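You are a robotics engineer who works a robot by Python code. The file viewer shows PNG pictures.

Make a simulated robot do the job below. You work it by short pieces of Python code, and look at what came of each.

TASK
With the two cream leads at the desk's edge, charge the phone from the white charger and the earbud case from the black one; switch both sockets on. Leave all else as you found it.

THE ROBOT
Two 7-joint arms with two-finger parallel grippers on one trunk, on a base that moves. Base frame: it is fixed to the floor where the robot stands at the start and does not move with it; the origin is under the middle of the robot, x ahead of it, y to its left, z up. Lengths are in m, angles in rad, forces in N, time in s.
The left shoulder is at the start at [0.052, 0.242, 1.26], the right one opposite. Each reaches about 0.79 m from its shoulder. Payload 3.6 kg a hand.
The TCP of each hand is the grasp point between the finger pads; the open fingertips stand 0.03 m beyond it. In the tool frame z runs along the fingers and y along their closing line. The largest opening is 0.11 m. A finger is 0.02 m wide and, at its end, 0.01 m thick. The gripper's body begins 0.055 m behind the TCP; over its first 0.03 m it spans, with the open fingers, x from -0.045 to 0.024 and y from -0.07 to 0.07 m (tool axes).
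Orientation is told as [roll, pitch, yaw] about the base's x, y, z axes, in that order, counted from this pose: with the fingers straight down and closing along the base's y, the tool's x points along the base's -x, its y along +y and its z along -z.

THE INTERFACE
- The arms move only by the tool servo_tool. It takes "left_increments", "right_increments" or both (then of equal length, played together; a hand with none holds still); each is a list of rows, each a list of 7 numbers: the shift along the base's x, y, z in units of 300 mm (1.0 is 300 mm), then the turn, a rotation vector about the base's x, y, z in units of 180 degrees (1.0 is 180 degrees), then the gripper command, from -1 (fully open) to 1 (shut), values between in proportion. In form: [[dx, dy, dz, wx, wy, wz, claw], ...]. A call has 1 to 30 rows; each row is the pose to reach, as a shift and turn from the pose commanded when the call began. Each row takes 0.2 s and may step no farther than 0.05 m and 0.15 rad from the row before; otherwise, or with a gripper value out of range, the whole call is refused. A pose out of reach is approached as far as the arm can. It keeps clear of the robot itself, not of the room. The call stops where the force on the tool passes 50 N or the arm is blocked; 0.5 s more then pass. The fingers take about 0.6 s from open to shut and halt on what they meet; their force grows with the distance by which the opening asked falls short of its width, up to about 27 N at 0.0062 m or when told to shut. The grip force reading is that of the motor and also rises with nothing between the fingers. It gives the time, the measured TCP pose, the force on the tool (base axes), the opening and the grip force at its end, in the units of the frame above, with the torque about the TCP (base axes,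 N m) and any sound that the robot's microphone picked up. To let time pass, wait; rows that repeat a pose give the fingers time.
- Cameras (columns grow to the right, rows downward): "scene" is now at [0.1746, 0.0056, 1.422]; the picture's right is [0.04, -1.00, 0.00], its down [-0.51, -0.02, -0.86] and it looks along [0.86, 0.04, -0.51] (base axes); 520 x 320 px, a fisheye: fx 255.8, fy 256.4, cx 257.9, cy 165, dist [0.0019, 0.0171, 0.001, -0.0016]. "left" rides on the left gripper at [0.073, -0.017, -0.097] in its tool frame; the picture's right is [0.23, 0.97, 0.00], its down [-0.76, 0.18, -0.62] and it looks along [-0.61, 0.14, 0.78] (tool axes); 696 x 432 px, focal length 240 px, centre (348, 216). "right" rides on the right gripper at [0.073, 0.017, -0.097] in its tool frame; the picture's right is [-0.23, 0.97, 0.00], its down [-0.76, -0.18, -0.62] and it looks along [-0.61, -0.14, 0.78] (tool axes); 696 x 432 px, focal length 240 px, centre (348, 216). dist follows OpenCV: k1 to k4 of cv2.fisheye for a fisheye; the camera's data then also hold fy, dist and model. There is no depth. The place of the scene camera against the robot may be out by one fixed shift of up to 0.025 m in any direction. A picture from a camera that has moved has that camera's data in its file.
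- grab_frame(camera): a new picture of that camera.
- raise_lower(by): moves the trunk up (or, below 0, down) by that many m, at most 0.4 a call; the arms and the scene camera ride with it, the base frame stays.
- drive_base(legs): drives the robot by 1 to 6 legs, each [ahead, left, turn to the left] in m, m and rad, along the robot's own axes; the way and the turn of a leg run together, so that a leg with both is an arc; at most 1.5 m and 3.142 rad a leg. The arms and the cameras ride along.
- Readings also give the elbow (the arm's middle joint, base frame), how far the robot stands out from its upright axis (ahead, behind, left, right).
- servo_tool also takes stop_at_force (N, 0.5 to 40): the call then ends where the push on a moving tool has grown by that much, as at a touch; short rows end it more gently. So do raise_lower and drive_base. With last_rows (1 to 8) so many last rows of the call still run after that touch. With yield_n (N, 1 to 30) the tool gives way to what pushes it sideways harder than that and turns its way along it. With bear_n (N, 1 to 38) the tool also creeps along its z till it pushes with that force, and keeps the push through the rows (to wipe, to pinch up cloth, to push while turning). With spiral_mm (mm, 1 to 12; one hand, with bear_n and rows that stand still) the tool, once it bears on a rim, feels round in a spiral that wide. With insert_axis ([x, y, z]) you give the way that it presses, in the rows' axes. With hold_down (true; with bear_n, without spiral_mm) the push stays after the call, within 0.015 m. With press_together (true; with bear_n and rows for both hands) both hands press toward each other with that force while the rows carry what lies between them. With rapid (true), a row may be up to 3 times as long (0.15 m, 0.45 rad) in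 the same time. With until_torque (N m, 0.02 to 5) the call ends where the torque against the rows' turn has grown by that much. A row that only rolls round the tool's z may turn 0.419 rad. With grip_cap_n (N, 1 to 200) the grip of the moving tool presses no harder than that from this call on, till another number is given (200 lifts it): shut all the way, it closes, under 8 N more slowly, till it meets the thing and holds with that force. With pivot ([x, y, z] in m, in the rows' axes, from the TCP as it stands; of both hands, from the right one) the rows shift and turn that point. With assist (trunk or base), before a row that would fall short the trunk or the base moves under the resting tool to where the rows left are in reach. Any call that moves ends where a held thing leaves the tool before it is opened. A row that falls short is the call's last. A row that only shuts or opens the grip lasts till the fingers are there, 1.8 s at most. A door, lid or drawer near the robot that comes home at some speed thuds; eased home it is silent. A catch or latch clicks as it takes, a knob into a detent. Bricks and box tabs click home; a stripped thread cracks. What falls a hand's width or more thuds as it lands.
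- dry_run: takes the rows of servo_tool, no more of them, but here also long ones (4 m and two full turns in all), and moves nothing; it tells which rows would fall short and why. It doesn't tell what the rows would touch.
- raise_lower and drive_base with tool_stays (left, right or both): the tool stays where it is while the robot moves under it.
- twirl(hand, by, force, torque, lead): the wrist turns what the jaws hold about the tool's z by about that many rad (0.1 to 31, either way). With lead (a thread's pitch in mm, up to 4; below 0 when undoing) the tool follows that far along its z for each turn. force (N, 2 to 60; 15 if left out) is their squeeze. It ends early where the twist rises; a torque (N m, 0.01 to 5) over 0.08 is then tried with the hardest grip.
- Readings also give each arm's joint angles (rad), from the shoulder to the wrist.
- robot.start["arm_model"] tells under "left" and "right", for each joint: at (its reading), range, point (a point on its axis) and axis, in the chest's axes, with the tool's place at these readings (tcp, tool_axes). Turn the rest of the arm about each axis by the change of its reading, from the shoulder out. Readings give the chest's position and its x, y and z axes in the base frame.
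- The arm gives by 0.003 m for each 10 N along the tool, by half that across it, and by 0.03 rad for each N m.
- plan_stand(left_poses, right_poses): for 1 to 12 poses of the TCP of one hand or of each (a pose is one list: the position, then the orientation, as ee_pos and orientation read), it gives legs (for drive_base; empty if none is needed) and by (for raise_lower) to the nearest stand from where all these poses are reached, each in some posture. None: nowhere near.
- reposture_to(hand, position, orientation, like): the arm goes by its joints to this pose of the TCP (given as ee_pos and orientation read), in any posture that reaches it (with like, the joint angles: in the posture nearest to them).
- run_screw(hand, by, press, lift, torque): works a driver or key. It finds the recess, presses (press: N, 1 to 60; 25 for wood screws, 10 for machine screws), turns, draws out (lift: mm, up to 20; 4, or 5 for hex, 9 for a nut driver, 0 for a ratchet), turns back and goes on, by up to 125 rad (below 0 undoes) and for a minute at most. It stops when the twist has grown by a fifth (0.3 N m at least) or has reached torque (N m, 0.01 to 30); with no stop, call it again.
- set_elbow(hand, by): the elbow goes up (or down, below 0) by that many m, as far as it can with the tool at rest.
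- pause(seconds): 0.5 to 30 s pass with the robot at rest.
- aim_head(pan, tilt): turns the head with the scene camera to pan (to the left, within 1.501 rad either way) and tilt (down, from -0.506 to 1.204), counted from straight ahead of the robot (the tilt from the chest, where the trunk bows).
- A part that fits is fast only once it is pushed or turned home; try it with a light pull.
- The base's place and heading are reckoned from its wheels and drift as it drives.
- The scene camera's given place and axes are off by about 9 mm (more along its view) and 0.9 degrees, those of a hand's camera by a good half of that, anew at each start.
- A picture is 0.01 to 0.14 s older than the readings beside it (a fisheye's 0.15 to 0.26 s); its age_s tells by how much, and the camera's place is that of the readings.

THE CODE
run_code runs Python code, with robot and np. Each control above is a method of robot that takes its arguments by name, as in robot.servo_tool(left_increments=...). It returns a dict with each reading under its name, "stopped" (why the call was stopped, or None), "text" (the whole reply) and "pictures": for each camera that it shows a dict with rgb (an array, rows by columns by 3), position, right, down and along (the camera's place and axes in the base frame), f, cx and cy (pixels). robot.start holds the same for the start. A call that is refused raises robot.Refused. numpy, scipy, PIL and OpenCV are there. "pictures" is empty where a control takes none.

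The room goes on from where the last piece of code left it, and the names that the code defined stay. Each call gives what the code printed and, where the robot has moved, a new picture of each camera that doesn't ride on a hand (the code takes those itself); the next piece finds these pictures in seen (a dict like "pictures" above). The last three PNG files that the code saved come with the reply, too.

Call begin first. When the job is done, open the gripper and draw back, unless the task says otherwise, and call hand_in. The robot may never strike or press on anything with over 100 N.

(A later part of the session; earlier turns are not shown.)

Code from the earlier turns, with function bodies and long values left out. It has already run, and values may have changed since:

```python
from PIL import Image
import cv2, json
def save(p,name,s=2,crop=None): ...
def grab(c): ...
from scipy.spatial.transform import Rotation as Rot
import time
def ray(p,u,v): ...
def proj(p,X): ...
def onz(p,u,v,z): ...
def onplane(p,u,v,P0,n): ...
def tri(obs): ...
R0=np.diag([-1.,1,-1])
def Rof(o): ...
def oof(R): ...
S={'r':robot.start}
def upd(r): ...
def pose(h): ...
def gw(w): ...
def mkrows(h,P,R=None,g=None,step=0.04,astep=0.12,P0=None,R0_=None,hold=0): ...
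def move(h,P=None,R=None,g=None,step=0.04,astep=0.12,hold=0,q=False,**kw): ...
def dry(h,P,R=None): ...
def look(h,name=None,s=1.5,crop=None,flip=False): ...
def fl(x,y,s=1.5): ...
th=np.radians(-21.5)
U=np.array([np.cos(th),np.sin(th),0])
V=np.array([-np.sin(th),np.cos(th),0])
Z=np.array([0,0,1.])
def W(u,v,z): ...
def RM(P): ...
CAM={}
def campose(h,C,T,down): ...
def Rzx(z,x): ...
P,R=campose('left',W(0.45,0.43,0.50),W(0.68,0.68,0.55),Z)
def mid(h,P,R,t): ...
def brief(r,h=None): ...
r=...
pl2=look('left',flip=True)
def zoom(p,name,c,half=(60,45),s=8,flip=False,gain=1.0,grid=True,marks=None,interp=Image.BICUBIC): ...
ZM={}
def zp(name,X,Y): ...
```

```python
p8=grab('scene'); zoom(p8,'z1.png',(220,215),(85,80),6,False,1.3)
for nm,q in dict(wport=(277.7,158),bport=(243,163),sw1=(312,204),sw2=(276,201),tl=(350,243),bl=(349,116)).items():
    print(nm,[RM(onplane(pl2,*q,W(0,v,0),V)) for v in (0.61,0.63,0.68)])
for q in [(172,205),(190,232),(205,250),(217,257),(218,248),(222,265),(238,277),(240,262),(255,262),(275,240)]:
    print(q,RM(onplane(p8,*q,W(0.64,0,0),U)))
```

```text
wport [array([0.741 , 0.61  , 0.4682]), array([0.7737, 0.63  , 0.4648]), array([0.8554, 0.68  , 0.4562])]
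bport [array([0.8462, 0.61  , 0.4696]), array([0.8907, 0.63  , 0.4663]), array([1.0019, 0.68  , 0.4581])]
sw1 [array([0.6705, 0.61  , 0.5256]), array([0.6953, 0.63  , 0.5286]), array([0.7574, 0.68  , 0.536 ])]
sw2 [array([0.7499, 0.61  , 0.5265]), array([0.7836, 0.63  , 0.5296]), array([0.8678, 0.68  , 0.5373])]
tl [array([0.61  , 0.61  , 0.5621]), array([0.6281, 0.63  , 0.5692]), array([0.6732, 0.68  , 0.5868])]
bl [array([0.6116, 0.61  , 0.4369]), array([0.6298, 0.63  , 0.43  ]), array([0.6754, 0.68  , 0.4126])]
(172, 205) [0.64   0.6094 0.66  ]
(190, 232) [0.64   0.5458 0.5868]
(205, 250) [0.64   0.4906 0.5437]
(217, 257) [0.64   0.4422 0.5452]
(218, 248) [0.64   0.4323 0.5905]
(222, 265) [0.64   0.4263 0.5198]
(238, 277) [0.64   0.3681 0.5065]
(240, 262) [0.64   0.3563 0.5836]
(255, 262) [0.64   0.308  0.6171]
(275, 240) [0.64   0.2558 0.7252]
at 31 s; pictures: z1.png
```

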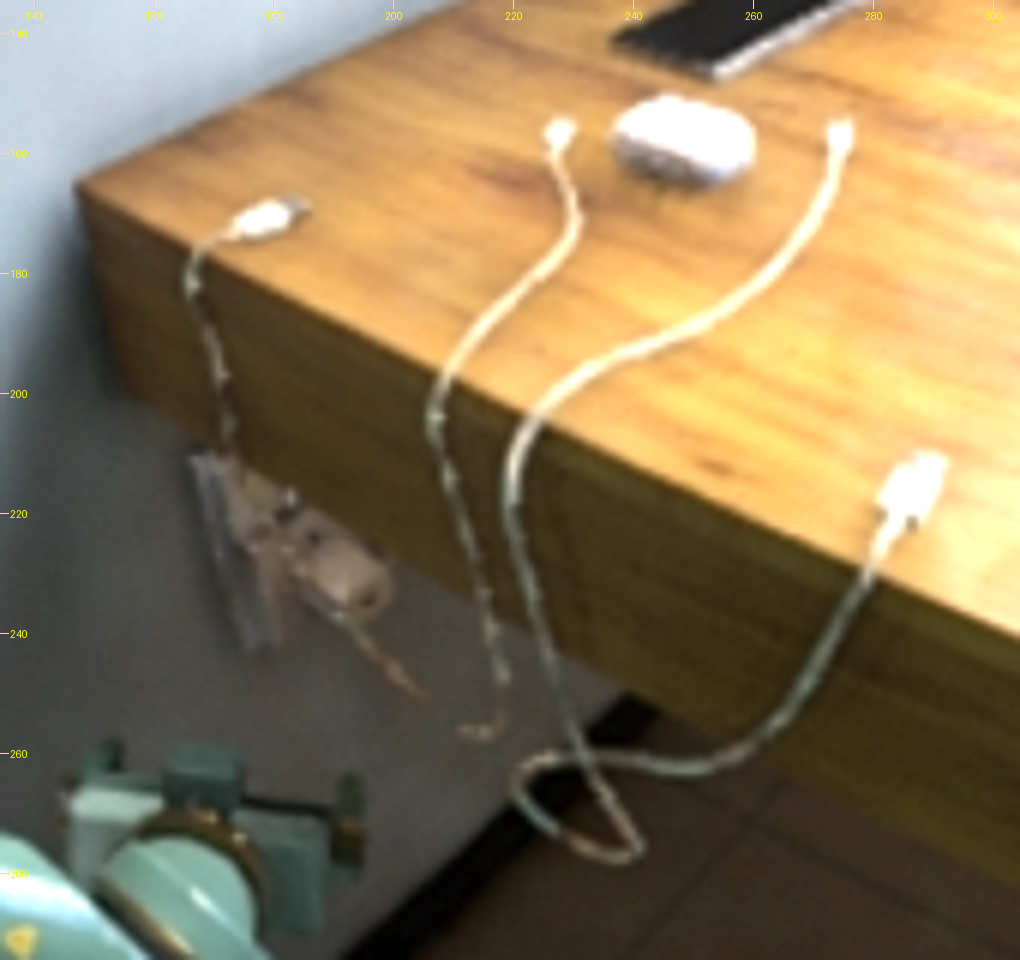

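```python
P,R=campose('left',W(0.48,0.33,0.46),W(0.72,0.62,0.55),Z)
print(RM(P)); dry('left',P,R)
r=move('left',P,R)
pl3=look('left',flip=True)
AM=robot.start['arm_model']
def chest(r=None):
    r=r or S['r']; return np.array(r['chest position']),np.array(r['chest axes']).T
def rodr(a,t):
    K=np.array([[0,-a[2],a[1]],[a[2],0,-a[0]],[-a[1],a[0],0]]);return np.eye(3)+np.sin(t)*K+(1-np.cos(t))*K@K
def fk(h,q,ch=None):
    m=AM[h]; c,Rc=ch or chest(); R=Rc.copy(); t=c.copy(); pts=[];axs=[]
    for i in range(7):
        a=np.array(m['axis'][i]);a=a/np.linalg.norm(a);p=np.array(m['point'][i])
        pts.append(R@p+t);axs.append(R@a)
        Ri=rodr(a,q[i]-m['at'][i]); t=R@(p-Ri@p)+t; R=R@Ri
    return R@np.array(m['tcp'])+t, R@np.array(m['tool_axes']).T, np.array(pts),np.array(axs)
for h in ('left','right'):
    P_,R_,pts,axs=fk(h,S['r'][h+'_joint angles']); print(h,P_-pose(h)[0],Rot.from_matrix(R_@pose(h)[1].T).as_rotvec()); print(np.array([RM(x) for x in pts]), np.linalg.norm(np.diff(np.vstack([pts,P_]),axis=0),axis=1))
```

```text
[0.5549 0.4217 0.4869]
every row is in reach
left uvz [0.5596 0.425  0.4905] ori [0.462, -1.08, -0.005] F(uvz) [-0.1  0.5  0.3] T [-0.01 -0.02 -0.01] w 0.1099 ff 0.0 elb [0.26 0.44 0.73]
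  t 32.3 stopped None []
left [-0.0018 -0.0005 -0.001 ] [ 0.0008 -0.0001  0.0001]
[[0.1665 0.1732 0.9541]
 [0.1666 0.2412 0.9542]
 [0.1892 0.3065 0.8908]
 [0.2601 0.4397 0.7304]
 [0.3244 0.4067 0.6662]
 [0.4489 0.2905 0.5696]
 [0.4805 0.3291 0.5464]] [0.068  0.0937 0.2203 0.0966 0.1958 0.055  0.135 ]
right [-0.0006 -0.0001  0.0006] [-0.001  -0.0004 -0.0012]
[[ 0.1663 -0.1742  0.9541]
 [ 0.1662 -0.2421  0.9542]
 [ 0.2373 -0.3028  0.9585]
 [ 0.4211 -0.4244  0.9577]
 [ 0.4325 -0.3346  0.9239]
 [ 0.3974 -0.1502  0.868 ]
 [ 0.3972 -0.1502  0.813 ]] [0.068  0.0935 0.2204 0.0967 0.1958 0.055  0.135 ]
at 32 s; pictures: scene, left.png
```

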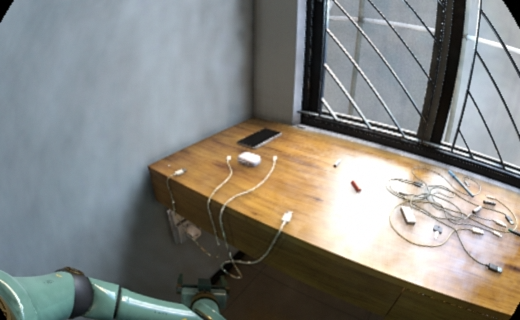

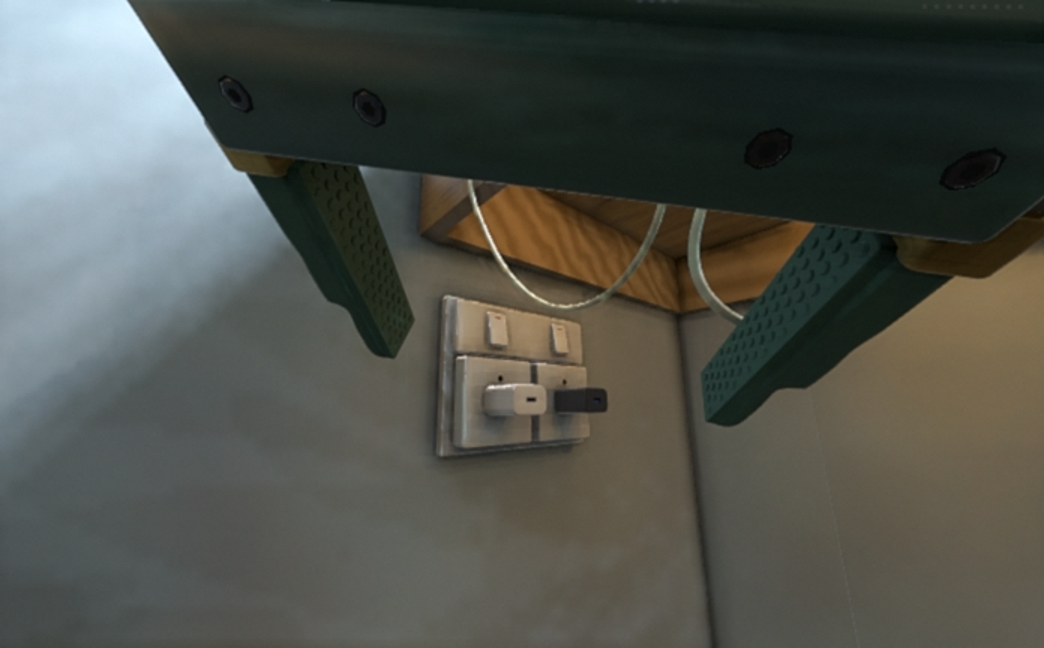

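```python
zoom(pl3,'z1.png',fl(520,375),(64,64),8,True,1.6)
print('apron corner',tri([(pl2,*fl(486,205)),(pl3,*fl(420,235))])[0]@np.array([U,V,Z]).T)
print('apron back',tri([(pl2,*fl(720,297)),(pl3,*fl(680,313))])[0]@np.array([U,V,Z]).T)
print('under top back',tri([(pl2,*fl(720,238)),(pl3,*fl(678,260))])[0]@np.array([U,V,Z]).T)
```

```text
apron corner [0.6151 0.6546 0.6363]
apron back [1.1413 0.6544 0.6402]
under top back [1.1467 0.6485 0.75  ]
at 32 s; pictures: z1.png
```

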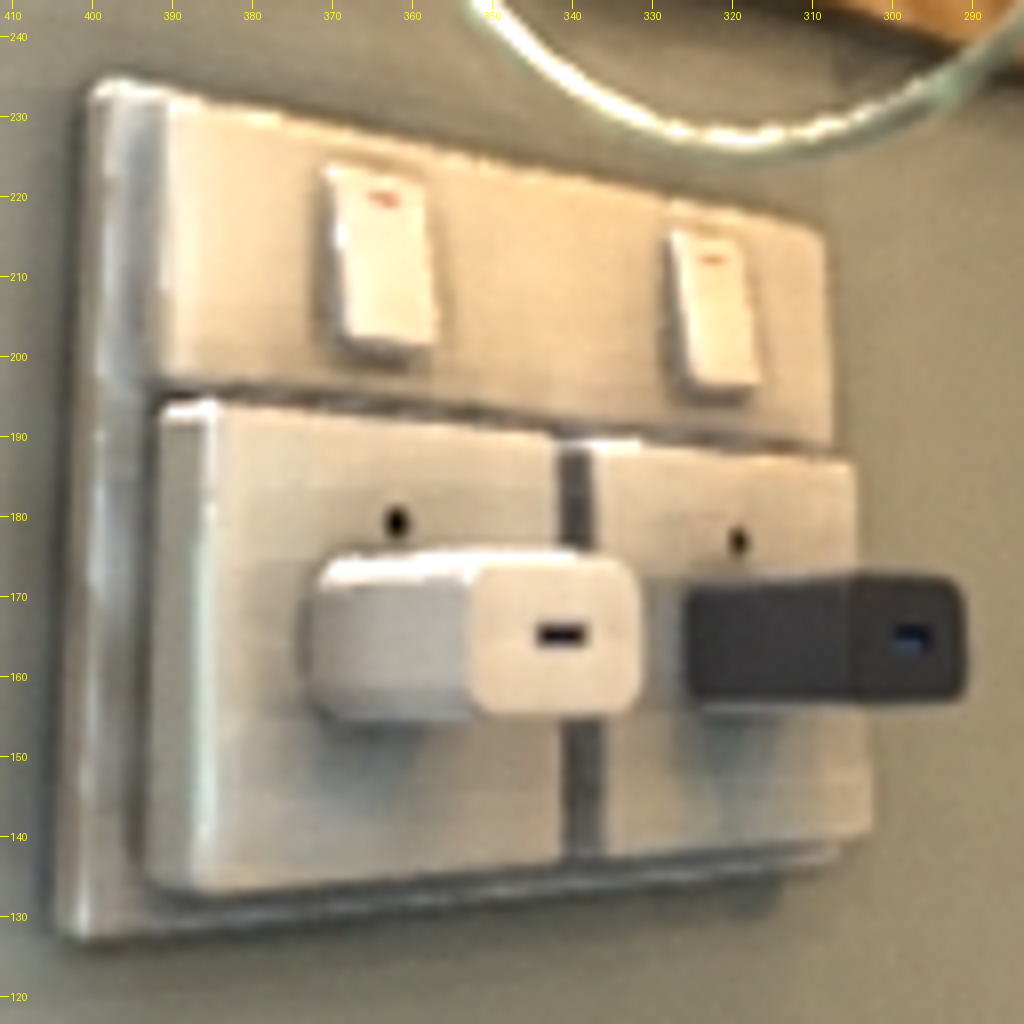

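```python
def T(obs):
    X,e=tri(obs); return RM(X),e
for nm,a,b in [('wport',(277.7,158),(341.4,165.2)),('bport',(243,162.7),(297.5,164.6)),('led1',(314.5,225.7),(363.6,219.7)),('led2',(278,218.6),(322.5,212.3)),('hole1',(310.2,177.8),(362,179.3)),('hole2',(273.5,178.5),(319.2,176.8)),('tl',(350,243),(397.5,234.5)),('bl',(349,116),(400,127.5))]:
    print(nm,T([(pl2,*a),(pl3,*b)]))
r=move('left',W(0.42,0.33,0.62),Rof([0,0,th]))
r=upd(robot.raise_lower(by=0.3)); brief(r)
```

```text
wport (array([0.7012, 0.5856, 0.4726]), [array([-0.1,  0.2]), array([ 0.1, -0.2])])
bport (array([0.7972, 0.5879, 0.473 ]), [array([-0.1,  0.2]), array([ 0. , -0.2])])
led1 (array([0.6996, 0.6368, 0.5594]), [array([-0.1,  0.3]), array([ 0.1, -0.3])])
led2 (array([0.7943, 0.6383, 0.5603]), [array([-0.2,  0.5]), array([ 0.1, -0.5])])
hole1 (array([0.6993, 0.6311, 0.4948]), [array([-0.1,  0.1]), array([ 0. , -0.1])])
hole2 (array([0.7962, 0.6346, 0.4953]), [array([-0.1,  0.3]), array([ 0.1, -0.3])])
tl (array([0.644 , 0.6475, 0.5758]), [array([-0.1,  0.3]), array([ 0.1, -0.3])])
bl (array([0.6502, 0.6523, 0.4223]), [array([-0.,  0.]), array([ 0., -0.])])
left uvz [0.4184 0.3273 0.6195] ori [-0.007, -0.004, -0.373] F(uvz) [ 0.4 -0.3  0.4] T [ 0.   -0.01  0.  ] w 0.1099 ff 0.0 elb [0.23 0.54 0.88]
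  t 35.0 stopped None []
left uvz [0.4171 0.3279 0.9167] ori [-0.009, -0.002, -0.373] F(uvz) [ 0.4 -0.3 -0.8] T [-0.   -0.04  0.  ] w 0.1099 ff 0.0 elb [0.19 0.5  1.15]
right uvz [ 0.3968 -0.1498  0.9772] ori [0.006, 0.001, -0.379] F(uvz) [ 0.3 -0.6 -0.2] T [ 0.03  0.01 -0.01] w 0.1099 ff 0.0 elb [ 0.32 -0.41  1.28]
  t 39.2 stopped None []
at 39 s; pictures: scene
```

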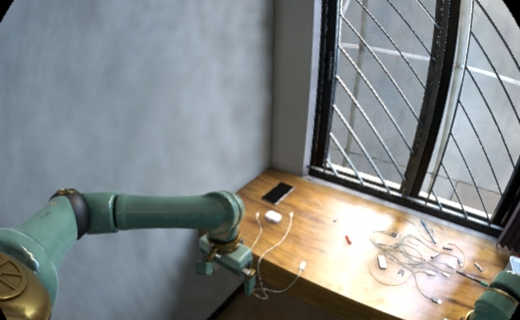

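```python
r=move('left',W(0.42,0.33,0.98))
r=upd(robot.drive_base(legs=[[0.22,0,0]])); brief(r); print(RM(list(r['robot x, y, heading'][:2])+[0]),r['robot x, y, heading'])
r=move('left',W(0.68,0.42,0.93),Rzx(-Z*1-0.35*U,-U))
pd1=look('left',flip=True)
```

```text
left uvz [0.4216 0.3317 0.9803] ori [-0.009, -0.004, -0.373] F(uvz) [-0.5 -0.1  0.3] T [ 0.01 -0.02  0.01] w 0.1099 ff 0.1 elb [0.19 0.51 1.18]
  t 40.0 stopped None []
left uvz [0.6475 0.3285 0.9809] ori [-0.008, -0.001, -0.377] F(uvz) [0.6 0.3 0. ] T [ 0.01  0.04 -0.02] w 0.1099 ff 0.0 elb [0.42 0.51 1.18]
right uvz [ 0.6199 -0.1522  0.9775] ori [0.005, 0.002, -0.384] F(uvz) [ 0.3 -0.1 -0.5] T [-0.01 -0.01  0.01] w 0.1099 ff 0.1 elb [ 0.54 -0.41  1.28]
  t 43.0 stopped None []
[ 0.2274 -0.0007  0.    ] [0.2113, -0.084, -0.379]
left uvz [0.6763 0.4188 0.9305] ori [-0.006, 0.338, -0.375] F(uvz) [ 0.4 -0.   0.2] T [ 0.03  0.01 -0.04] w 0.1099 ff 0.0 elb [0.46 0.48 1.16]
  t 44.1 stopped None []
at 44 s; pictures: scene, left.png
```

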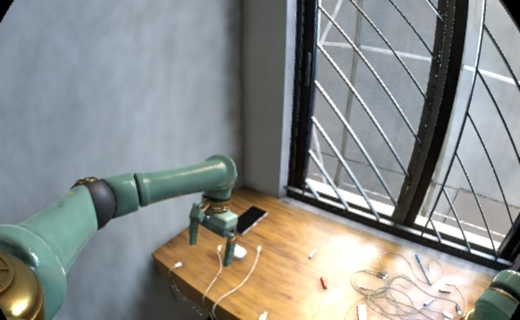

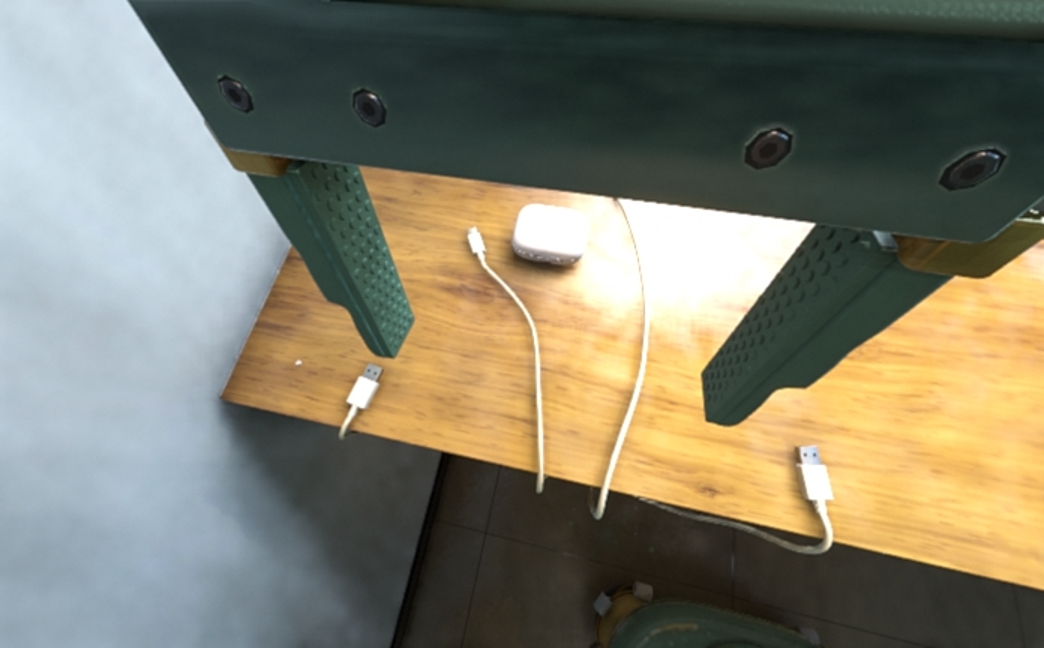

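```python
r=move('left',W(0.84,0.45,0.92),Rzx(-Z*1-0.1*U,-U))
pd2=look('left',flip=True)
zoom(pd1,'z1.png',fl(365,390),(30,30),12,True,0.9)
zoom(pd1,'z2.png',fl(812,475),(30,30),12,True,0.9)
```

```text
left uvz [0.7948 0.4398 0.9227] ori [0.002, 0.163, -0.373] F(uvz) [ 0.3  0.  -0.3] T [ 0.01 -0.01 -0.01] w 0.1099 ff 0.0 elb [0.57 0.34 1.18]
  t 45.7 stopped None ['left hand out of reach, approached as far as the arm can: row 4 (row 4: the arm is stretched; short by 0.014 m and 0.017 rad)']
at 46 s; pictures: scene, left.png, z1.png, z2.png
```

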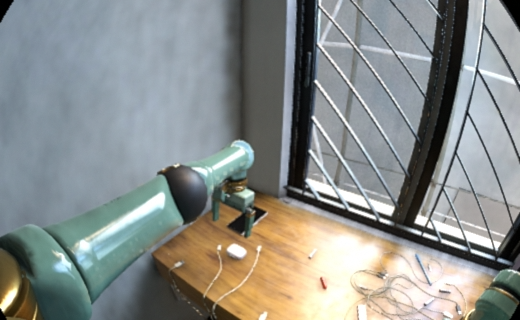

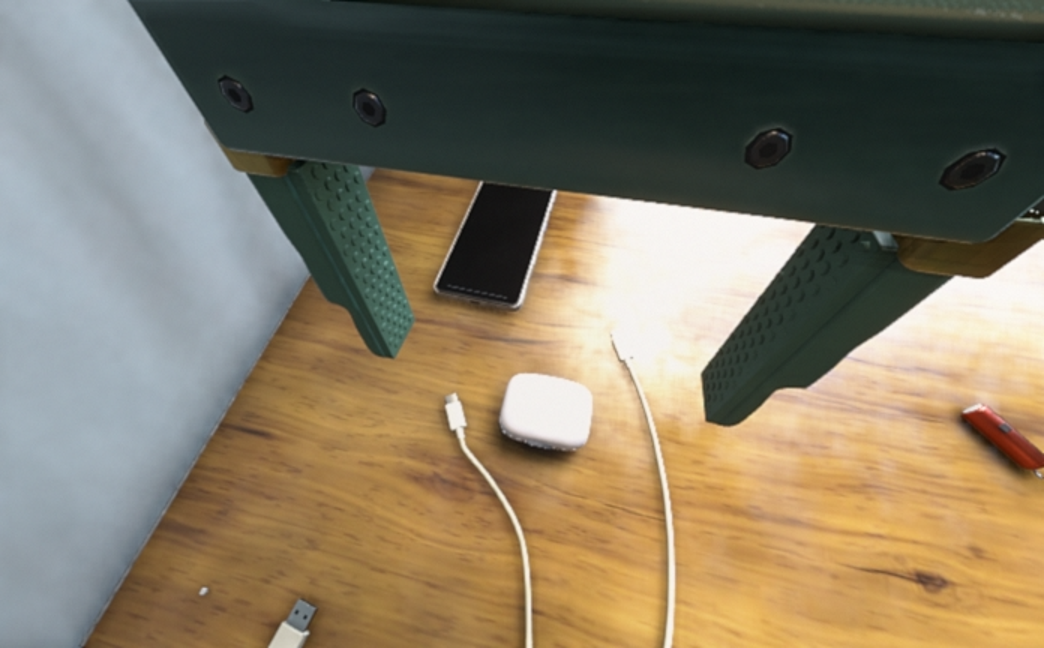

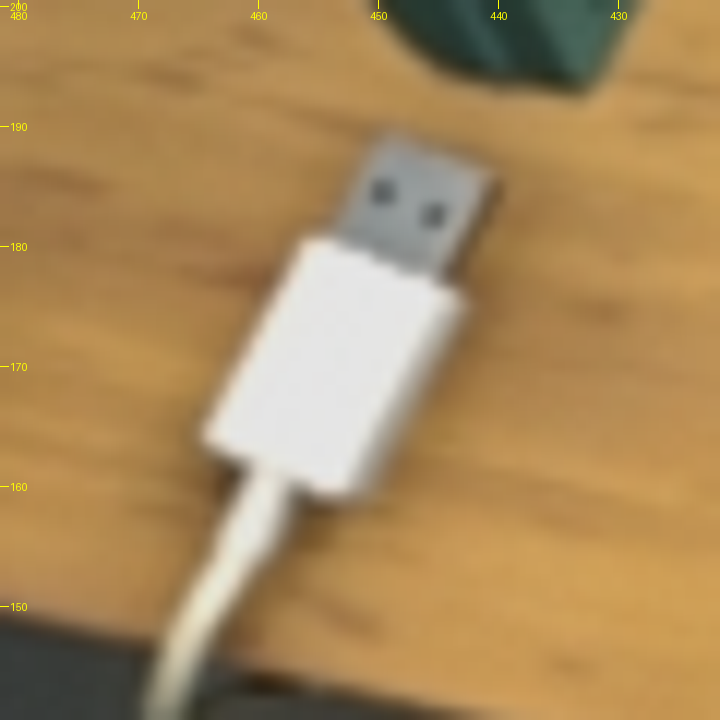

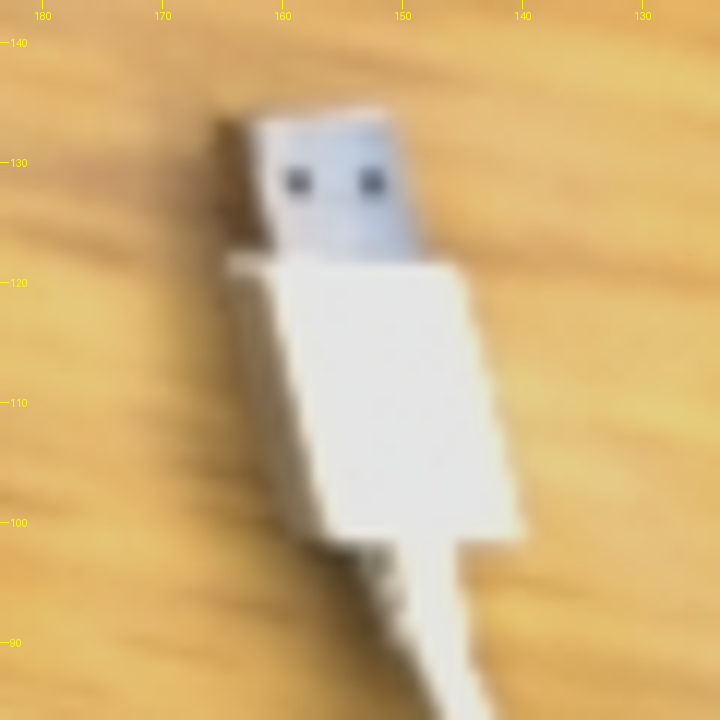

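```python
for nm,a,b in [('C1 tip',(472,229),(452,394)),('crumb',(298,363),(203,591)),('A1 tip',(374.5,366),(307,602)),('knot',(708,490),(928,582))]:
    print(nm,T([(pd1,*fl(*a)),(pd2,*fl(*b))]))
zoom(pd2,'z1.png',fl(540,360),(80,64),7,True,0.9)
```

```text
C1 tip (array([0.8076, 0.5025, 0.7781]), [array([-0.9, -0.1]), array([1.1, 0.1])])
crumb (array([0.6624, 0.6097, 0.7756]), [array([-1.3, -0.2]), array([1.9, 0. ])])
A1 tip (array([0.6728, 0.5453, 0.7778]), [array([-1.3, -0.2]), array([1.9, 0. ])])
knot (array([0.691 , 0.4042, 1.0219]), [array([ 58. , 354.5]), array([375.1, 780.7])])
at 46 s; pictures: z1.png
```

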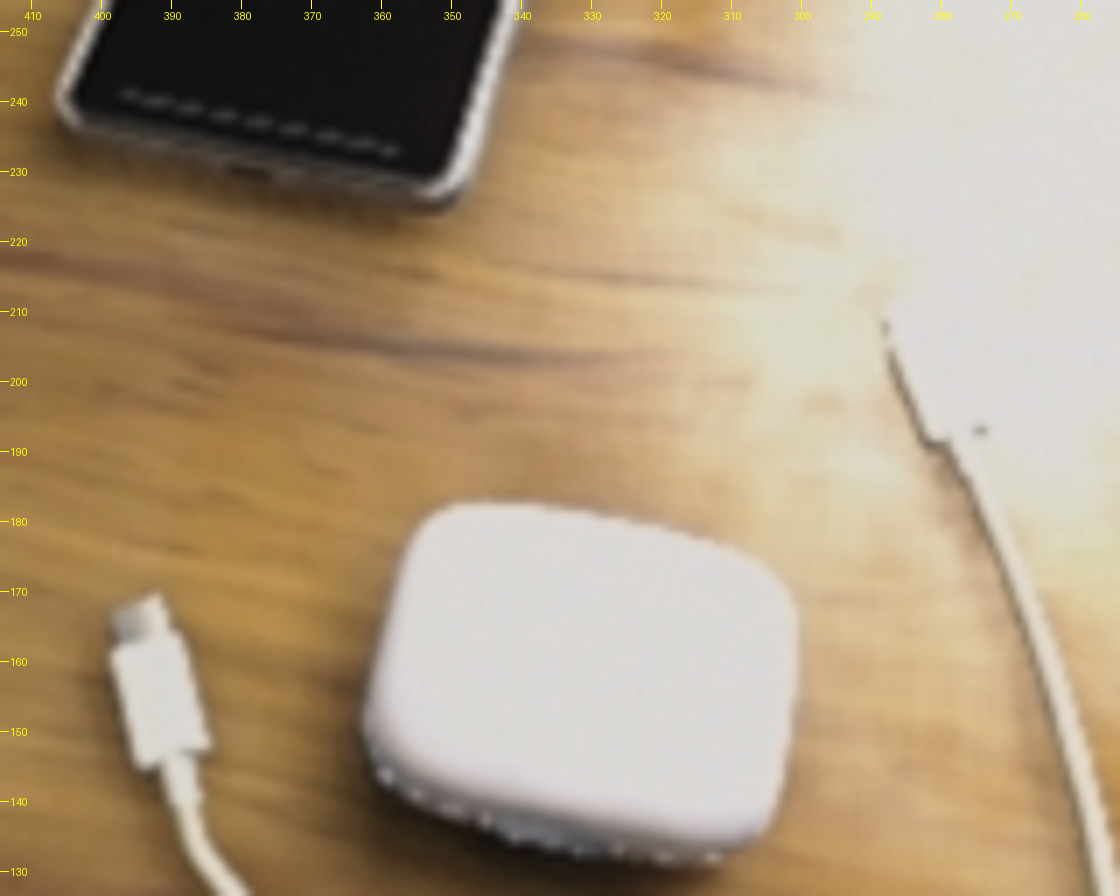

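```python
def shot(h):
    r=upd(robot.pause(seconds=0.5)); p=grab(h); p['tcp']=np.array(r[h+'_ee_pos']); p['R']=Rof(r[h+'_orientation']); p['hand']=h; p['w']=r[h+'_width']; return p
def Ryt(yaw,tilt,roll=0):
    # yaw about Z from U ; tilt>0: fingers lean forward (camera low behind)
    return Rot.from_euler('xyz',[np.radians(roll),-np.radians(tilt),th+np.radians(yaw)]).as_matrix()@R0
r=move('left',W(0.70,0.36,1.05),Ryt(0,0))
r=move('right',W(0.62,-0.15,1.08),Ryt(0,0))
r=upd(robot.raise_lower(by=-0.12)); brief(r); print(RM(r['chest position']))
calL=[]
for (u,v,z,yaw,tilt,roll) in [(0.76,0.38,0.92,0,0,0),(0.80,0.36,0.86,0,20,0),(0.78,0.30,0.88,40,0,0),(0.76,0.28,0.90,75,-15,0),(0.74,0.32,0.93,30,-25,0),(0.76,0.40,0.90,-40,-10,0),(0.78,0.42,0.87,-75,0,0),(0.78,0.36,0.86,-20,0,20),(0.76,0.33,0.85,0,-20,-15)]:
    r=move('left',W(u,v,z),Ryt(yaw,tilt,roll))
    calL.append(shot('left'))
def sheet(ps,name,cols=3,flip=True):
    ims=[p['rgb'][::-1,::-1] if flip else p['rgb'] for p in ps]
    while len(ims)%cols: ims.append(ims[0]*0)
    a=np.vstack([np.hstack(ims[i:i+cols]) for i in range(0,len(ims),cols)])
    im=Image.fromarray(a); im.thumbnail((1560,1300)); im.save(name)
sheet(calL,'sheet.png')
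```

```text
left uvz [0.7041 0.3639 1.052 ] ori [0.007, 0.0, -0.377] F(uvz) [ 0.  -0.1 -0.9] T [-0.01  0.01 -0.02] w 0.1099 ff 0.1 elb [0.45 0.5  1.19]
  t 48.2 stopped None []
right uvz [ 0.6188 -0.1495  1.0826] ori [0.001, 0.004, -0.376] F(uvz) [ 0.2 -0.2  0.5] T [-0.   -0.02 -0.01] w 0.1099 ff 0.1 elb [ 0.52 -0.42  1.34]
  t 49.3 stopped None []
left uvz [0.7009 0.3638 0.9328] ori [0.008, -0.001, -0.374] F(uvz) [-0.2 -1.1 -0.3] T [ 0.01  0.01 -0.04] w 0.1099 ff 0.1 elb [0.46 0.52 1.1 ]
right uvz [ 0.6192 -0.1507  0.9618] ori [0.002, 0.004, -0.376] F(uvz) [-0.5 -0.5  0.2] T [0.02 0.02 0.02] w 0.1099 ff 0.1 elb [ 0.55 -0.43  1.2 ]
  t 51.3 stopped None []
[ 0.2921 -0.0005  1.1408]
left uvz [0.7605 0.3799 0.9193] ori [-0.008, 0.005, -0.378] F(uvz) [-0.5  0.7 -0.8] T [-0.01 -0.03 -0.02] w 0.1099 ff 0.1 elb [0.5  0.49 1.09]
  t 52.1 stopped None []
left uvz [0.8007 0.3575 0.8604] ori [0.007, -0.345, -0.377] F(uvz) [-0.1  0.1  0.7] T [0.01 0.   0.  ] w 0.1099 ff 0.1 elb [0.48 0.49 1.05]
  t 53.5 stopped None []
left uvz [0.7785 0.3027 0.8801] ori [0.001, 0.001, 0.318] F(uvz) [0.3 0.2 0.1] T [ 0.04  0.01 -0.03] w 0.1099 ff 0.0 elb [0.53 0.45 1.07]
  t 56.0 stopped None []
left uvz [0.7591 0.2787 0.8994] ori [-0.004, 0.263, 0.941] F(uvz) [-0.8  0.9  0.9] T [-0.01 -0.01 -0.01] w 0.1099 ff 0.1 elb [0.52 0.47 1.08]
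  t 58.1 stopped None []
left uvz [0.7392 0.3204 0.9273] ori [-0.001, 0.439, 0.142] F(uvz) [-0.6 -0.1  0. ] T [-0.    0.03 -0.03] w 0.1099 ff 0.1 elb [0.53 0.46 1.1 ]
  t 60.5 stopped None []
left uvz [0.76   0.3991 0.899 ] ori [-0.002, 0.176, -1.072] F(uvz) [-0.2  0.  -0.5] T [-0.01  0.02  0.01] w 0.1099 ff 0.1 elb [0.51 0.47 1.05]
  t 63.6 stopped None []
left uvz [0.7821 0.4227 0.8701] ori [0.002, -0.001, -1.688] F(uvz) [-0.1  0.4 -0.3] T [ 0.03 -0.01 -0.01] w 0.1099 ff 0.2 elb [0.5  0.46 1.01]
  t 66.0 stopped None []
left uvz [0.7818 0.3594 0.8592] ori [0.352, -0.002, -0.723] F(uvz) [ 0.3 -0.3  0.8] T [ 0.04 -0.02  0.04] w 0.1099 ff 0.0 elb [0.51 0.44 1.  ]
  t 68.8 stopped None []
left uvz [0.7594 0.3309 0.853 ] ori [-0.263, 0.346, -0.372] F(uvz) [ 0.1 -0.4 -0.3] T [-0.03  0.01 -0.03] w 0.1099 ff 0.1 elb [0.54 0.43 1.02]
  t 71.0 stopped None []
at 71 s; pictures: scene, sheet.png
```

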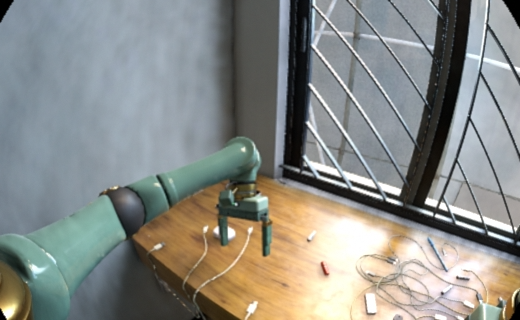

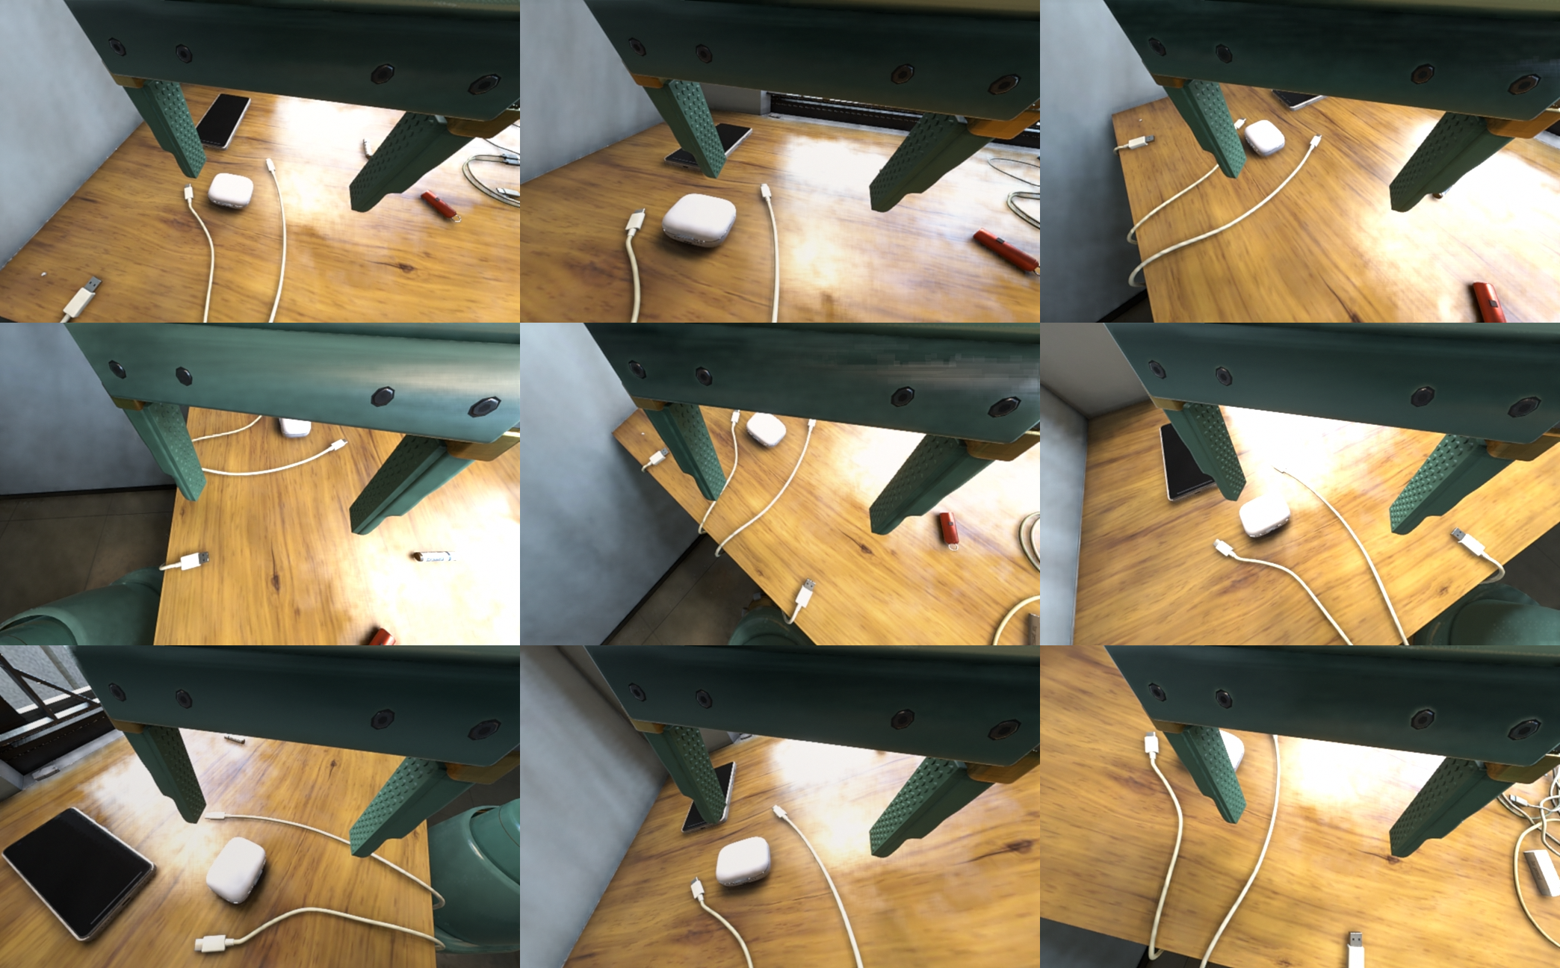

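```python
r=move('left',W(0.66,0.42,0.98),Ryt(0,0))
calR=[]
for (u,v,z,yaw,tilt,roll) in [(0.74,0.0,0.92,0,0,0),(0.76,0.08,0.88,45,10,0),(0.72,0.12,0.88,80,15,0),(0.70,0.12,0.92,60,-10,0),(0.72,0.10,0.88,20,0,20),(0.72,0.06,0.92,0,-20,0),(0.74,0.10,0.89,-35,0,0),(0.72,0.10,0.86,-10,-10,20),(0.78,0.1,0.87,10,25,10)]:
    r=move('right',W(u,v,z),Ryt(yaw,tilt,roll))
    calR.append(shot('right'))
sheet(calR,'sheet.png')
r=move('right',W(0.66,-0.1,0.96),Ryt(0,0))
```

```text
left uvz [0.6606 0.419  0.9811] ori [-0.005, 0.002, -0.377] F(uvz) [ 0.3  0.3 -0.1] T [ 0.01 -0.01  0.  ] w 0.1099 ff 0.1 elb [0.41 0.54 1.1 ]
  t 72.9 stopped None []
right uvz [0.7411 0.0015 0.9214] ori [-0.005, 0.002, -0.377] F(uvz) [-0.9  0.4  0.3] T [ 0.01 -0.03 -0.03] w 0.1099 ff 0.0 elb [ 0.62 -0.26  1.17]
  t 74.4 stopped None []
right uvz [0.7594 0.0789 0.8772] ori [-0.004, -0.175, 0.415] F(uvz) [-0.4  0.2 -0.2] T [ 0.06 -0.01  0.02] w 0.1099 ff 0.1 elb [ 0.62 -0.2   1.15]
  t 76.7 stopped None []
right uvz [0.757  0.0817 0.8791] ori [0.008, -0.178, 0.449] F(uvz) [ 0.6 -0.6  0. ] T [ 0.02  0.03 -0.03] w 0.1099 ff 0.0 elb [ 0.61 -0.18  1.18]
  t 78.4 stopped None ['right hand out of reach, approached as far as the arm can: row 1 (row 1: joint 7 at its end (1 is at the shoulder); short by 0.007 m and 0.07 rad)']
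right uvz [0.7552 0.0817 0.88  ] ori [-0.001, -0.177, 0.446] F(uvz) [-0.5  0.1 -1.3] T [-0.01 -0.05  0.05] w 0.1099 ff 0.0 elb [ 0.62 -0.18  1.18]
  t 79.5 stopped None ['right hand out of reach, approached as far as the arm can: row 1 (row 1: joint 7 at its end (1 is at the shoulder); short by 0.019 m and 0.105 rad)']
right uvz [0.7212 0.0982 0.8783] ori [0.349, 0.003, -0.022] F(uvz) [-1.  -0.2 -0.7] T [-0.01 -0.    0.  ] w 0.1099 ff 0.0 elb [ 0.63 -0.21  1.15]
  t 81.4 stopped None []
right uvz [0.719  0.06   0.9206] ori [0.0, 0.348, -0.38] F(uvz) [ 0.7 -0.4  0.3] T [ 0.02  0.01 -0.01] w 0.1099 ff 0.0 elb [ 0.61 -0.16  1.18]
  t 83.5 stopped None []
right uvz [0.7398 0.1022 0.8926] ori [-0.005, -0.004, -0.988] F(uvz) [ 0.4  0.1 -0.5] T [-0.01 -0.04 -0.05] w 0.1099 ff 0.0 elb [ 0.6  -0.13  1.18]
  t 85.6 stopped None []
right uvz [0.7213 0.0998 0.8568] ori [0.354, 0.177, -0.553] F(uvz) [0.1 0.1 0.2] T [ 0.   -0.01 -0.01] w 0.1099 ff 0.2 elb [ 0.63 -0.22  1.13]
  t 87.5 stopped None []
right uvz [0.7789 0.0997 0.8705] ori [0.169, -0.437, -0.199] F(uvz) [-0.8  0.3  0.2] T [-0.01 -0.03 -0.01] w 0.1099 ff 0.1 elb [ 0.62 -0.18  1.18]
  t 89.7 stopped None []
right uvz [ 0.6609 -0.0992  0.9648] ori [0.004, -0.002, -0.368] F(uvz) [ 0.5 -0.  -0.5] T [-0.01  0.02 -0.01] w 0.1099 ff 0.1 elb [ 0.57 -0.34  1.28]
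  t 92.0 stopped None []
at 92 s; pictures: scene, sheet.png
```

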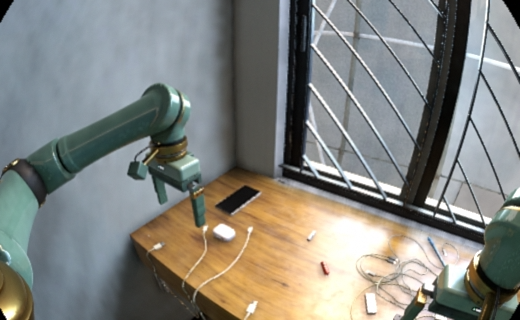

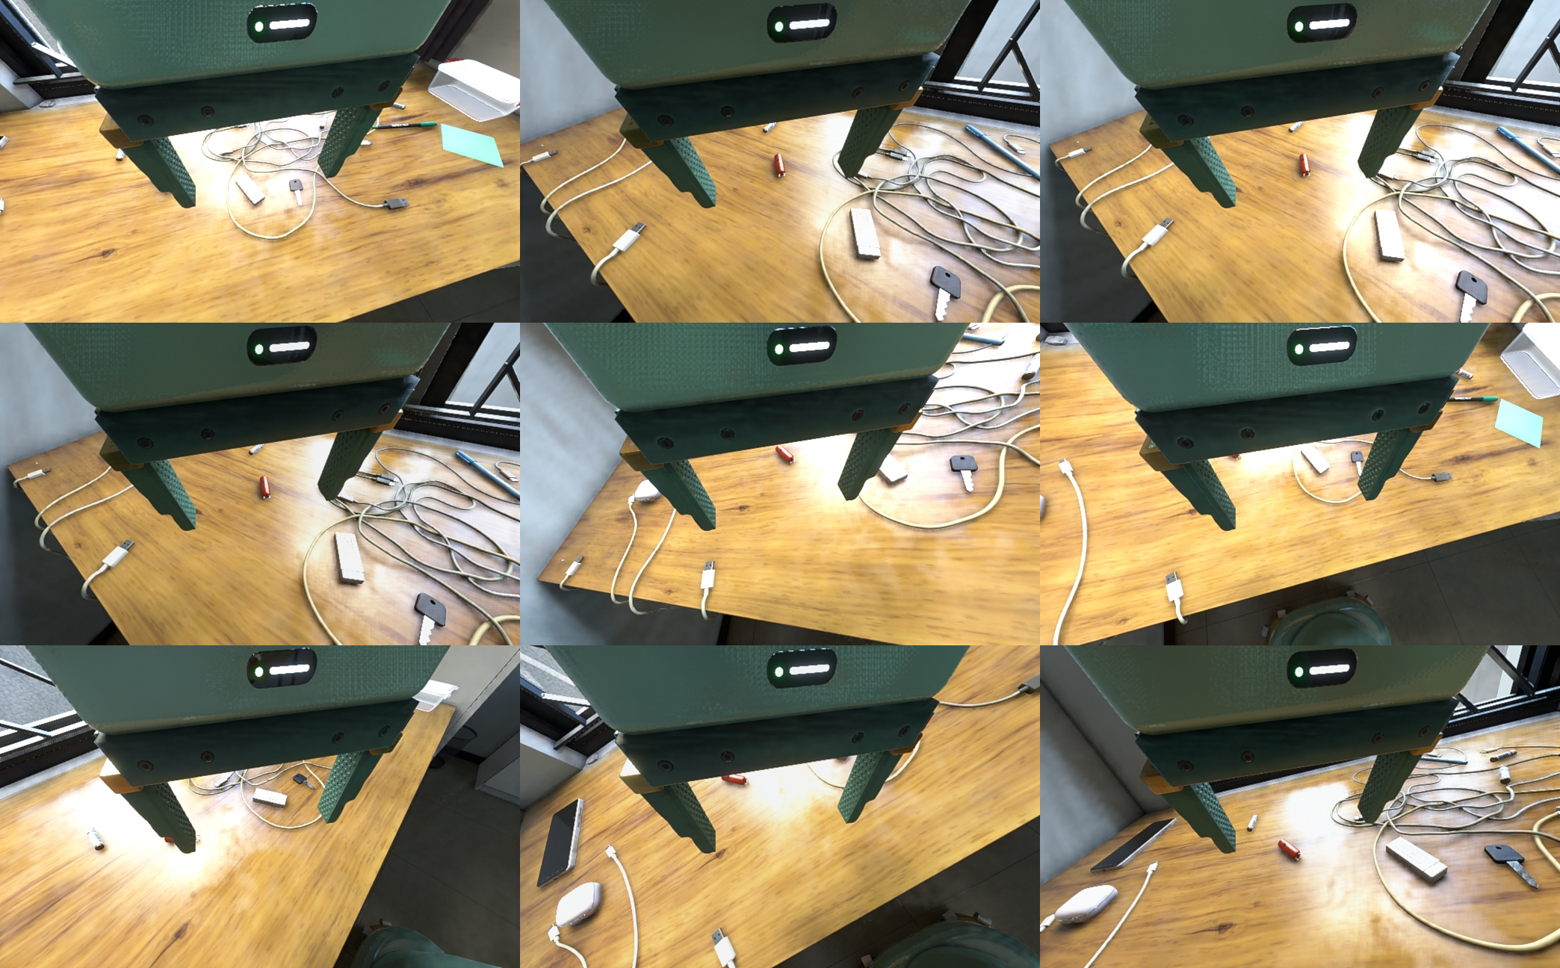

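```python
from scipy.optimize import least_squares
M=np.array([U,V,Z])
def corr(p,x):
    q=dict(p); A=np.stack([p['right'],p['down'],p['along']],1); u_,s_,vt=np.linalg.svd(A);A=u_@vt
    q['position']=p['position']+A@x[:3]; B=A@Rot.from_rotvec(x[3:6]).as_matrix()
    q['right'],q['down'],q['along']=B.T
    if len(x)>6: q['f']=p['f']*(1+x[6])
    return q
def projN(p,X):
    d=X-p['position']; z=d@p['along']
    return np.stack([p['cx']+p['f']*(d@p['right'])/z,p['cy']+p['f']*(d@p['down'])/z],-1),z
def onzN(p,uv,z):
    d=((uv[:,0]-p['cx'])/p['f'])[:,None]*p['right']+((uv[:,1]-p['cy'])/p['f'])[:,None]*p['down']+p['along']
    return p['position']+d*((z-p['position'][2])/d[:,2])[:,None]
def ortho(p,z,ur,vr,res,img=None,interp=cv2.INTER_CUBIC):
    us=np.arange(ur[1],ur[0],-res);vs=np.arange(vr[1],vr[0],-res)
    X=us[:,None,None]*U+vs[None,:,None]*V+z*Z
    uv,dep=projN(p,X); uv[dep<0.01]=-10
    return cv2.remap(p['rgb'] if img is None else img,uv[...,0].astype(np.float32),uv[...,1].astype(np.float32),interp),uv,dep
def woodmask(p):
    hsv=cv2.cvtColor(cv2.GaussianBlur(p['rgb'],(3,3),0),cv2.COLOR_RGB2HSV)
    m=((hsv[...,0]>5)&(hsv[...,0]<28)&(hsv[...,1]>75)&(hsv[...,2]>70)).astype(np.uint8)
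    m[255:]=0
    return cv2.erode(m,np.ones((5,5),np.uint8))*255
def matchset(ps,z=0.773,ur=(0.63,1.0),vr=(-0.25,0.64),res=0.001,hw=16,sr=14,thr=0.75):
    O=[]
    for p in ps:
        g=p['rgb'][...,1].astype(np.float32); g=np.log(g+10)
        o,uv,dep=ortho(p,z,ur,vr,res,g); m,_,_=ortho(p,z,ur,vr,res,woodmask(p),cv2.INTER_NEAREST)
        m=(m>0)&(dep<0.33)
        o=cv2.GaussianBlur(o,(0,0),0.9)-cv2.GaussianBlur(o,(0,0),4)
        O.append((o,cv2.erode(m.astype(np.uint8),np.ones((2*hw+1,2*hw+1),np.uint8),borderValue=0),uv))
    out=[]
    for i in range(len(ps)):
        o,m,uv=O[i]
        e=cv2.cornerMinEigenVal(o,15)
        pts=cv2.goodFeaturesToTrack(o,150,0.01,14,mask=m,blockSize=15)
        if pts is None: continue
        for j in range(len(ps)):
            if j==i: continue
            o2,m2,uv2=O[j]
            for x,y in pts[:,0].astype(int):
                if not m2[y,x] or y-hw-sr<0 or x-hw-sr<0 or y+hw+sr>=o.shape[0] or x+hw+sr>=o.shape[1]: continue
                c=cv2.matchTemplate(o2[y-hw-sr:y+hw+sr+1,x-hw-sr:x+hw+sr+1],o[y-hw:y+hw+1,x-hw:x+hw+1],cv2.TM_CCOEFF_NORMED)
                _,mx,_,(a,b)=cv2.minMaxLoc(c)
                if mx<thr or a in(0,2*sr) or b in (0,2*sr): continue
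                da=(c[b,a-1]-c[b,a+1])/(2*(c[b,a-1]+c[b,a+1]-2*mx));db=(c[b-1,a]-c[b+1,a])/(2*(c[b-1,a]+c[b+1,a]-2*mx))
                X2=W(ur[1]-(y+b+db-sr)*res,vr[1]-(x+a+da-sr)*res,z)
                out.append((i,j,*uv[y,x],*proj(ps[j],X2)))
    return np.array(out)
allp=calL+calR
t0=time.time();mt=matchset(allp);print(len(mt),time.time()-t0)
def resid(x,mt,ps):
    cs=[corr(p,x[0:7] if p['hand']=='left' else x[7:14]) for p in ps]
    A=np.zeros((len(mt),3));B=A.copy()
    for k,c in enumerate(cs):
        s=mt[:,0]==k; A[s]=onzN(c,mt[s,2:4],x[14]); s=mt[:,1]==k; B[s]=onzN(c,mt[s,4:6],x[14])
    return ((A-B)[:,:2]*1000).ravel()
x0=np.zeros(15);x0[14]=0.773
print('before',np.median(np.abs(resid(x0,mt,allp))))
sol=least_squares(resid,x0,args=(mt,allp),loss='soft_l1',f_scale=0.4,x_scale=0.01)
print(sol.x[:7],sol.x[7:14],sol.x[14],np.median(np.abs(sol.fun)),np.percentile(np.abs(sol.fun),90))
```

```text
4080 18.958231687545776
before 3.194020769425654
[ 0.0095 -0.0032  0.01    0.0073 -0.0055  0.0044  0.0096] [ 0.0011 -0.002  -0.0079  0.0062  0.0071  0.0085  0.0046] 0.7593493532200152 0.42685513311846446 1.3674727246341185
at 92 s; pictures: none, as the robot has not moved
```

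```python
for p in allp[:4]+allp[9:12]:
    print(p['R'].T@(p['position']-p['tcp']), Rot.from_matrix((p['R'].T@np.stack([p['right'],p['down'],p['along']],1))@CAM[p['hand']][1].T).as_rotvec(),p['f'])
xs=sol.x.copy()
cs=[corr(p,xs[0:7] if p['hand']=='left' else xs[7:14]) for p in allp]
mt=matchset(cs,z=xs[14],sr=5,thr=0.8);print(len(mt))
def resid2(x,mt,ps,sf):
    cs=[corr(corr(p,x[0:7] if p['hand']=='left' else x[7:14]),x[15+6*k:21+6*k]) for k,p in enumerate(ps)]
    A=np.zeros((len(mt),3));B=A.copy()
    for k,c in enumerate(cs):
        s=mt[:,0]==k; A[s]=onzN(c,mt[s,2:4],x[14]); s=mt[:,1]==k; B[s]=onzN(c,mt[s,4:6],x[14])
    e=((A-B)[:,:2]*1000).ravel()/0.5
    e=np.sign(e)*np.sqrt(2*(np.sqrt(1+e**2)-1))
    pr_=(x[15:].reshape(-1,6)/np.array([.0004]*3+[.001]*3)).ravel()
    return np.concatenate([e,pr_,[x[6]/sf,x[13]/sf]])
for sf in (1e-5,0.01):
    s2=least_squares(resid2,np.concatenate([xs,np.zeros(6*len(allp))]),args=(mt[::2],allp,sf),x_scale=0.001,max_nfev=15)
    cov=np.linalg.inv(s2.jac.T@s2.jac);sd=np.sqrt(np.diag(cov))
    print(s2.x[:7],s2.x[7:14],s2.x[14],s2.cost,np.median(np.abs(s2.fun))*0.5); print(' sd',sd[:15]); print(s2.x[15:].reshape(-1,6).std(0))
```

```text
[ 0.0729 -0.0164 -0.0957] [-0.0014 -0.0016 -0.0007] 239.7
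[ 0.0729 -0.0144 -0.0966] [0.0005 0.0017 0.0032] 239.7
[ 0.0718 -0.0172 -0.0963] [ 0.0011  0.0025 -0.0021] 239.7
[ 0.0709 -0.0168 -0.0964] [ 0.001   0.0007 -0.0005] 239.7
[ 0.0734  0.0172 -0.0972] [ 0.001   0.0021 -0.0018] 239.7
[ 0.0711  0.0173 -0.0975] [ 0.0002 -0.0001  0.0024] 239.7
[ 0.072   0.0172 -0.0972] [0.0024 0.0019 0.0046] 239.7
6219
[ 0.0095 -0.0037  0.013   0.0062 -0.0056  0.0032  0.    ] [ 0.0014 -0.0014 -0.0078  0.0068  0.0074  0.0044  0.    ] 0.7593128808511078 886.0442536099205 0.10929291056332971
 sd [0.0003 0.0003 0.0004 0.0006 0.0007 0.0009 0.     0.0003 0.0003 0.0004 0.0005 0.0007 0.0008 0.     0.0004]
[0.0005 0.0003 0.0005 0.0009 0.0007 0.0009]
[ 0.0096 -0.0039  0.0127  0.006  -0.0058  0.0036  0.0018] [ 0.0012 -0.0017 -0.0084  0.0065  0.008   0.0048  0.003 ] 0.7591697923192559 881.6432489147901 0.10779958911956275
 sd [0.0003 0.0003 0.0005 0.0006 0.0007 0.0009 0.0014 0.0003 0.0004 0.0005 0.0005 0.0007 0.0008 0.0011 0.0004]
[0.0005 0.0003 0.0005 0.0008 0.0007 0.0009]
at 92 s; pictures: none, as the robot has not moved
```

```python
NOM={}
for h,ps in (('left',calL),('right',calR)):
    t=np.mean([p['R'].T@(p['position']-p['tcp']) for p in ps],0)
    A=Rot.from_matrix([p['R'].T@np.stack([p['right'],p['down'],p['along']],1) for p in ps]).mean().as_matrix()
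    NOM[h]=(t,A);print(h,t,A.T)
def blend(p,w):
    t,A=NOM[p['hand']];q=dict(p)
    q['position']=(1-w)*p['position']+w*(p['tcp']+p['R']@t)
    B=(1-w)*np.stack([p['right'],p['down'],p['along']],1)+w*(p['R']@A);u_,s_,vt=np.linalg.svd(B);B=u_@vt
    q['right'],q['down'],q['along']=B.T;return q
# raw pixel matches are independent of the pose used
for w in (0,0.5,1):
    ps=[blend(p,w) for p in allp]
    s3=least_squares(lambda y:resid(np.r_[y[:6],0,y[6:12],0,y[12]],mt[::2],ps),np.r_[xs[:6],xs[7:13],xs[14]],loss='soft_l1',f_scale=0.5,x_scale=0.01)
    print(w,s3.x,np.median(np.abs(s3.fun)),np.percentile(np.abs(s3.fun),90))
```

```text
left [ 0.0724 -0.016  -0.0963] [[ 0.2276  0.9738  0.0003]
 [-0.7619  0.1782 -0.6227]
 [-0.6064  0.1415  0.7824]]
right [ 0.0723  0.0177 -0.0968] [[-0.2274  0.9738  0.001 ]
 [-0.7617 -0.1772 -0.6232]
 [-0.6067 -0.1424  0.7821]]
0 [ 0.0095 -0.0036  0.0133  0.0076 -0.0062  0.0039  0.0014 -0.0017 -0.0076  0.0069  0.0064  0.006   0.7589] 0.5086659893485113 1.2735749186800207
0.5 [ 0.0089 -0.0034  0.012   0.0076 -0.0051  0.0037  0.0002 -0.0019 -0.0088  0.0044  0.0079  0.0052  0.7596] 0.5212135858639888 1.2920238060543876
1 [ 0.0082 -0.0034  0.0105  0.0069 -0.0035  0.0038 -0.0008 -0.0017 -0.0097  0.0036  0.0095  0.0041  0.7604] 0.746401574547445 1.9126418191097343
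at 92 s; pictures: none, as the robot has not moved
```

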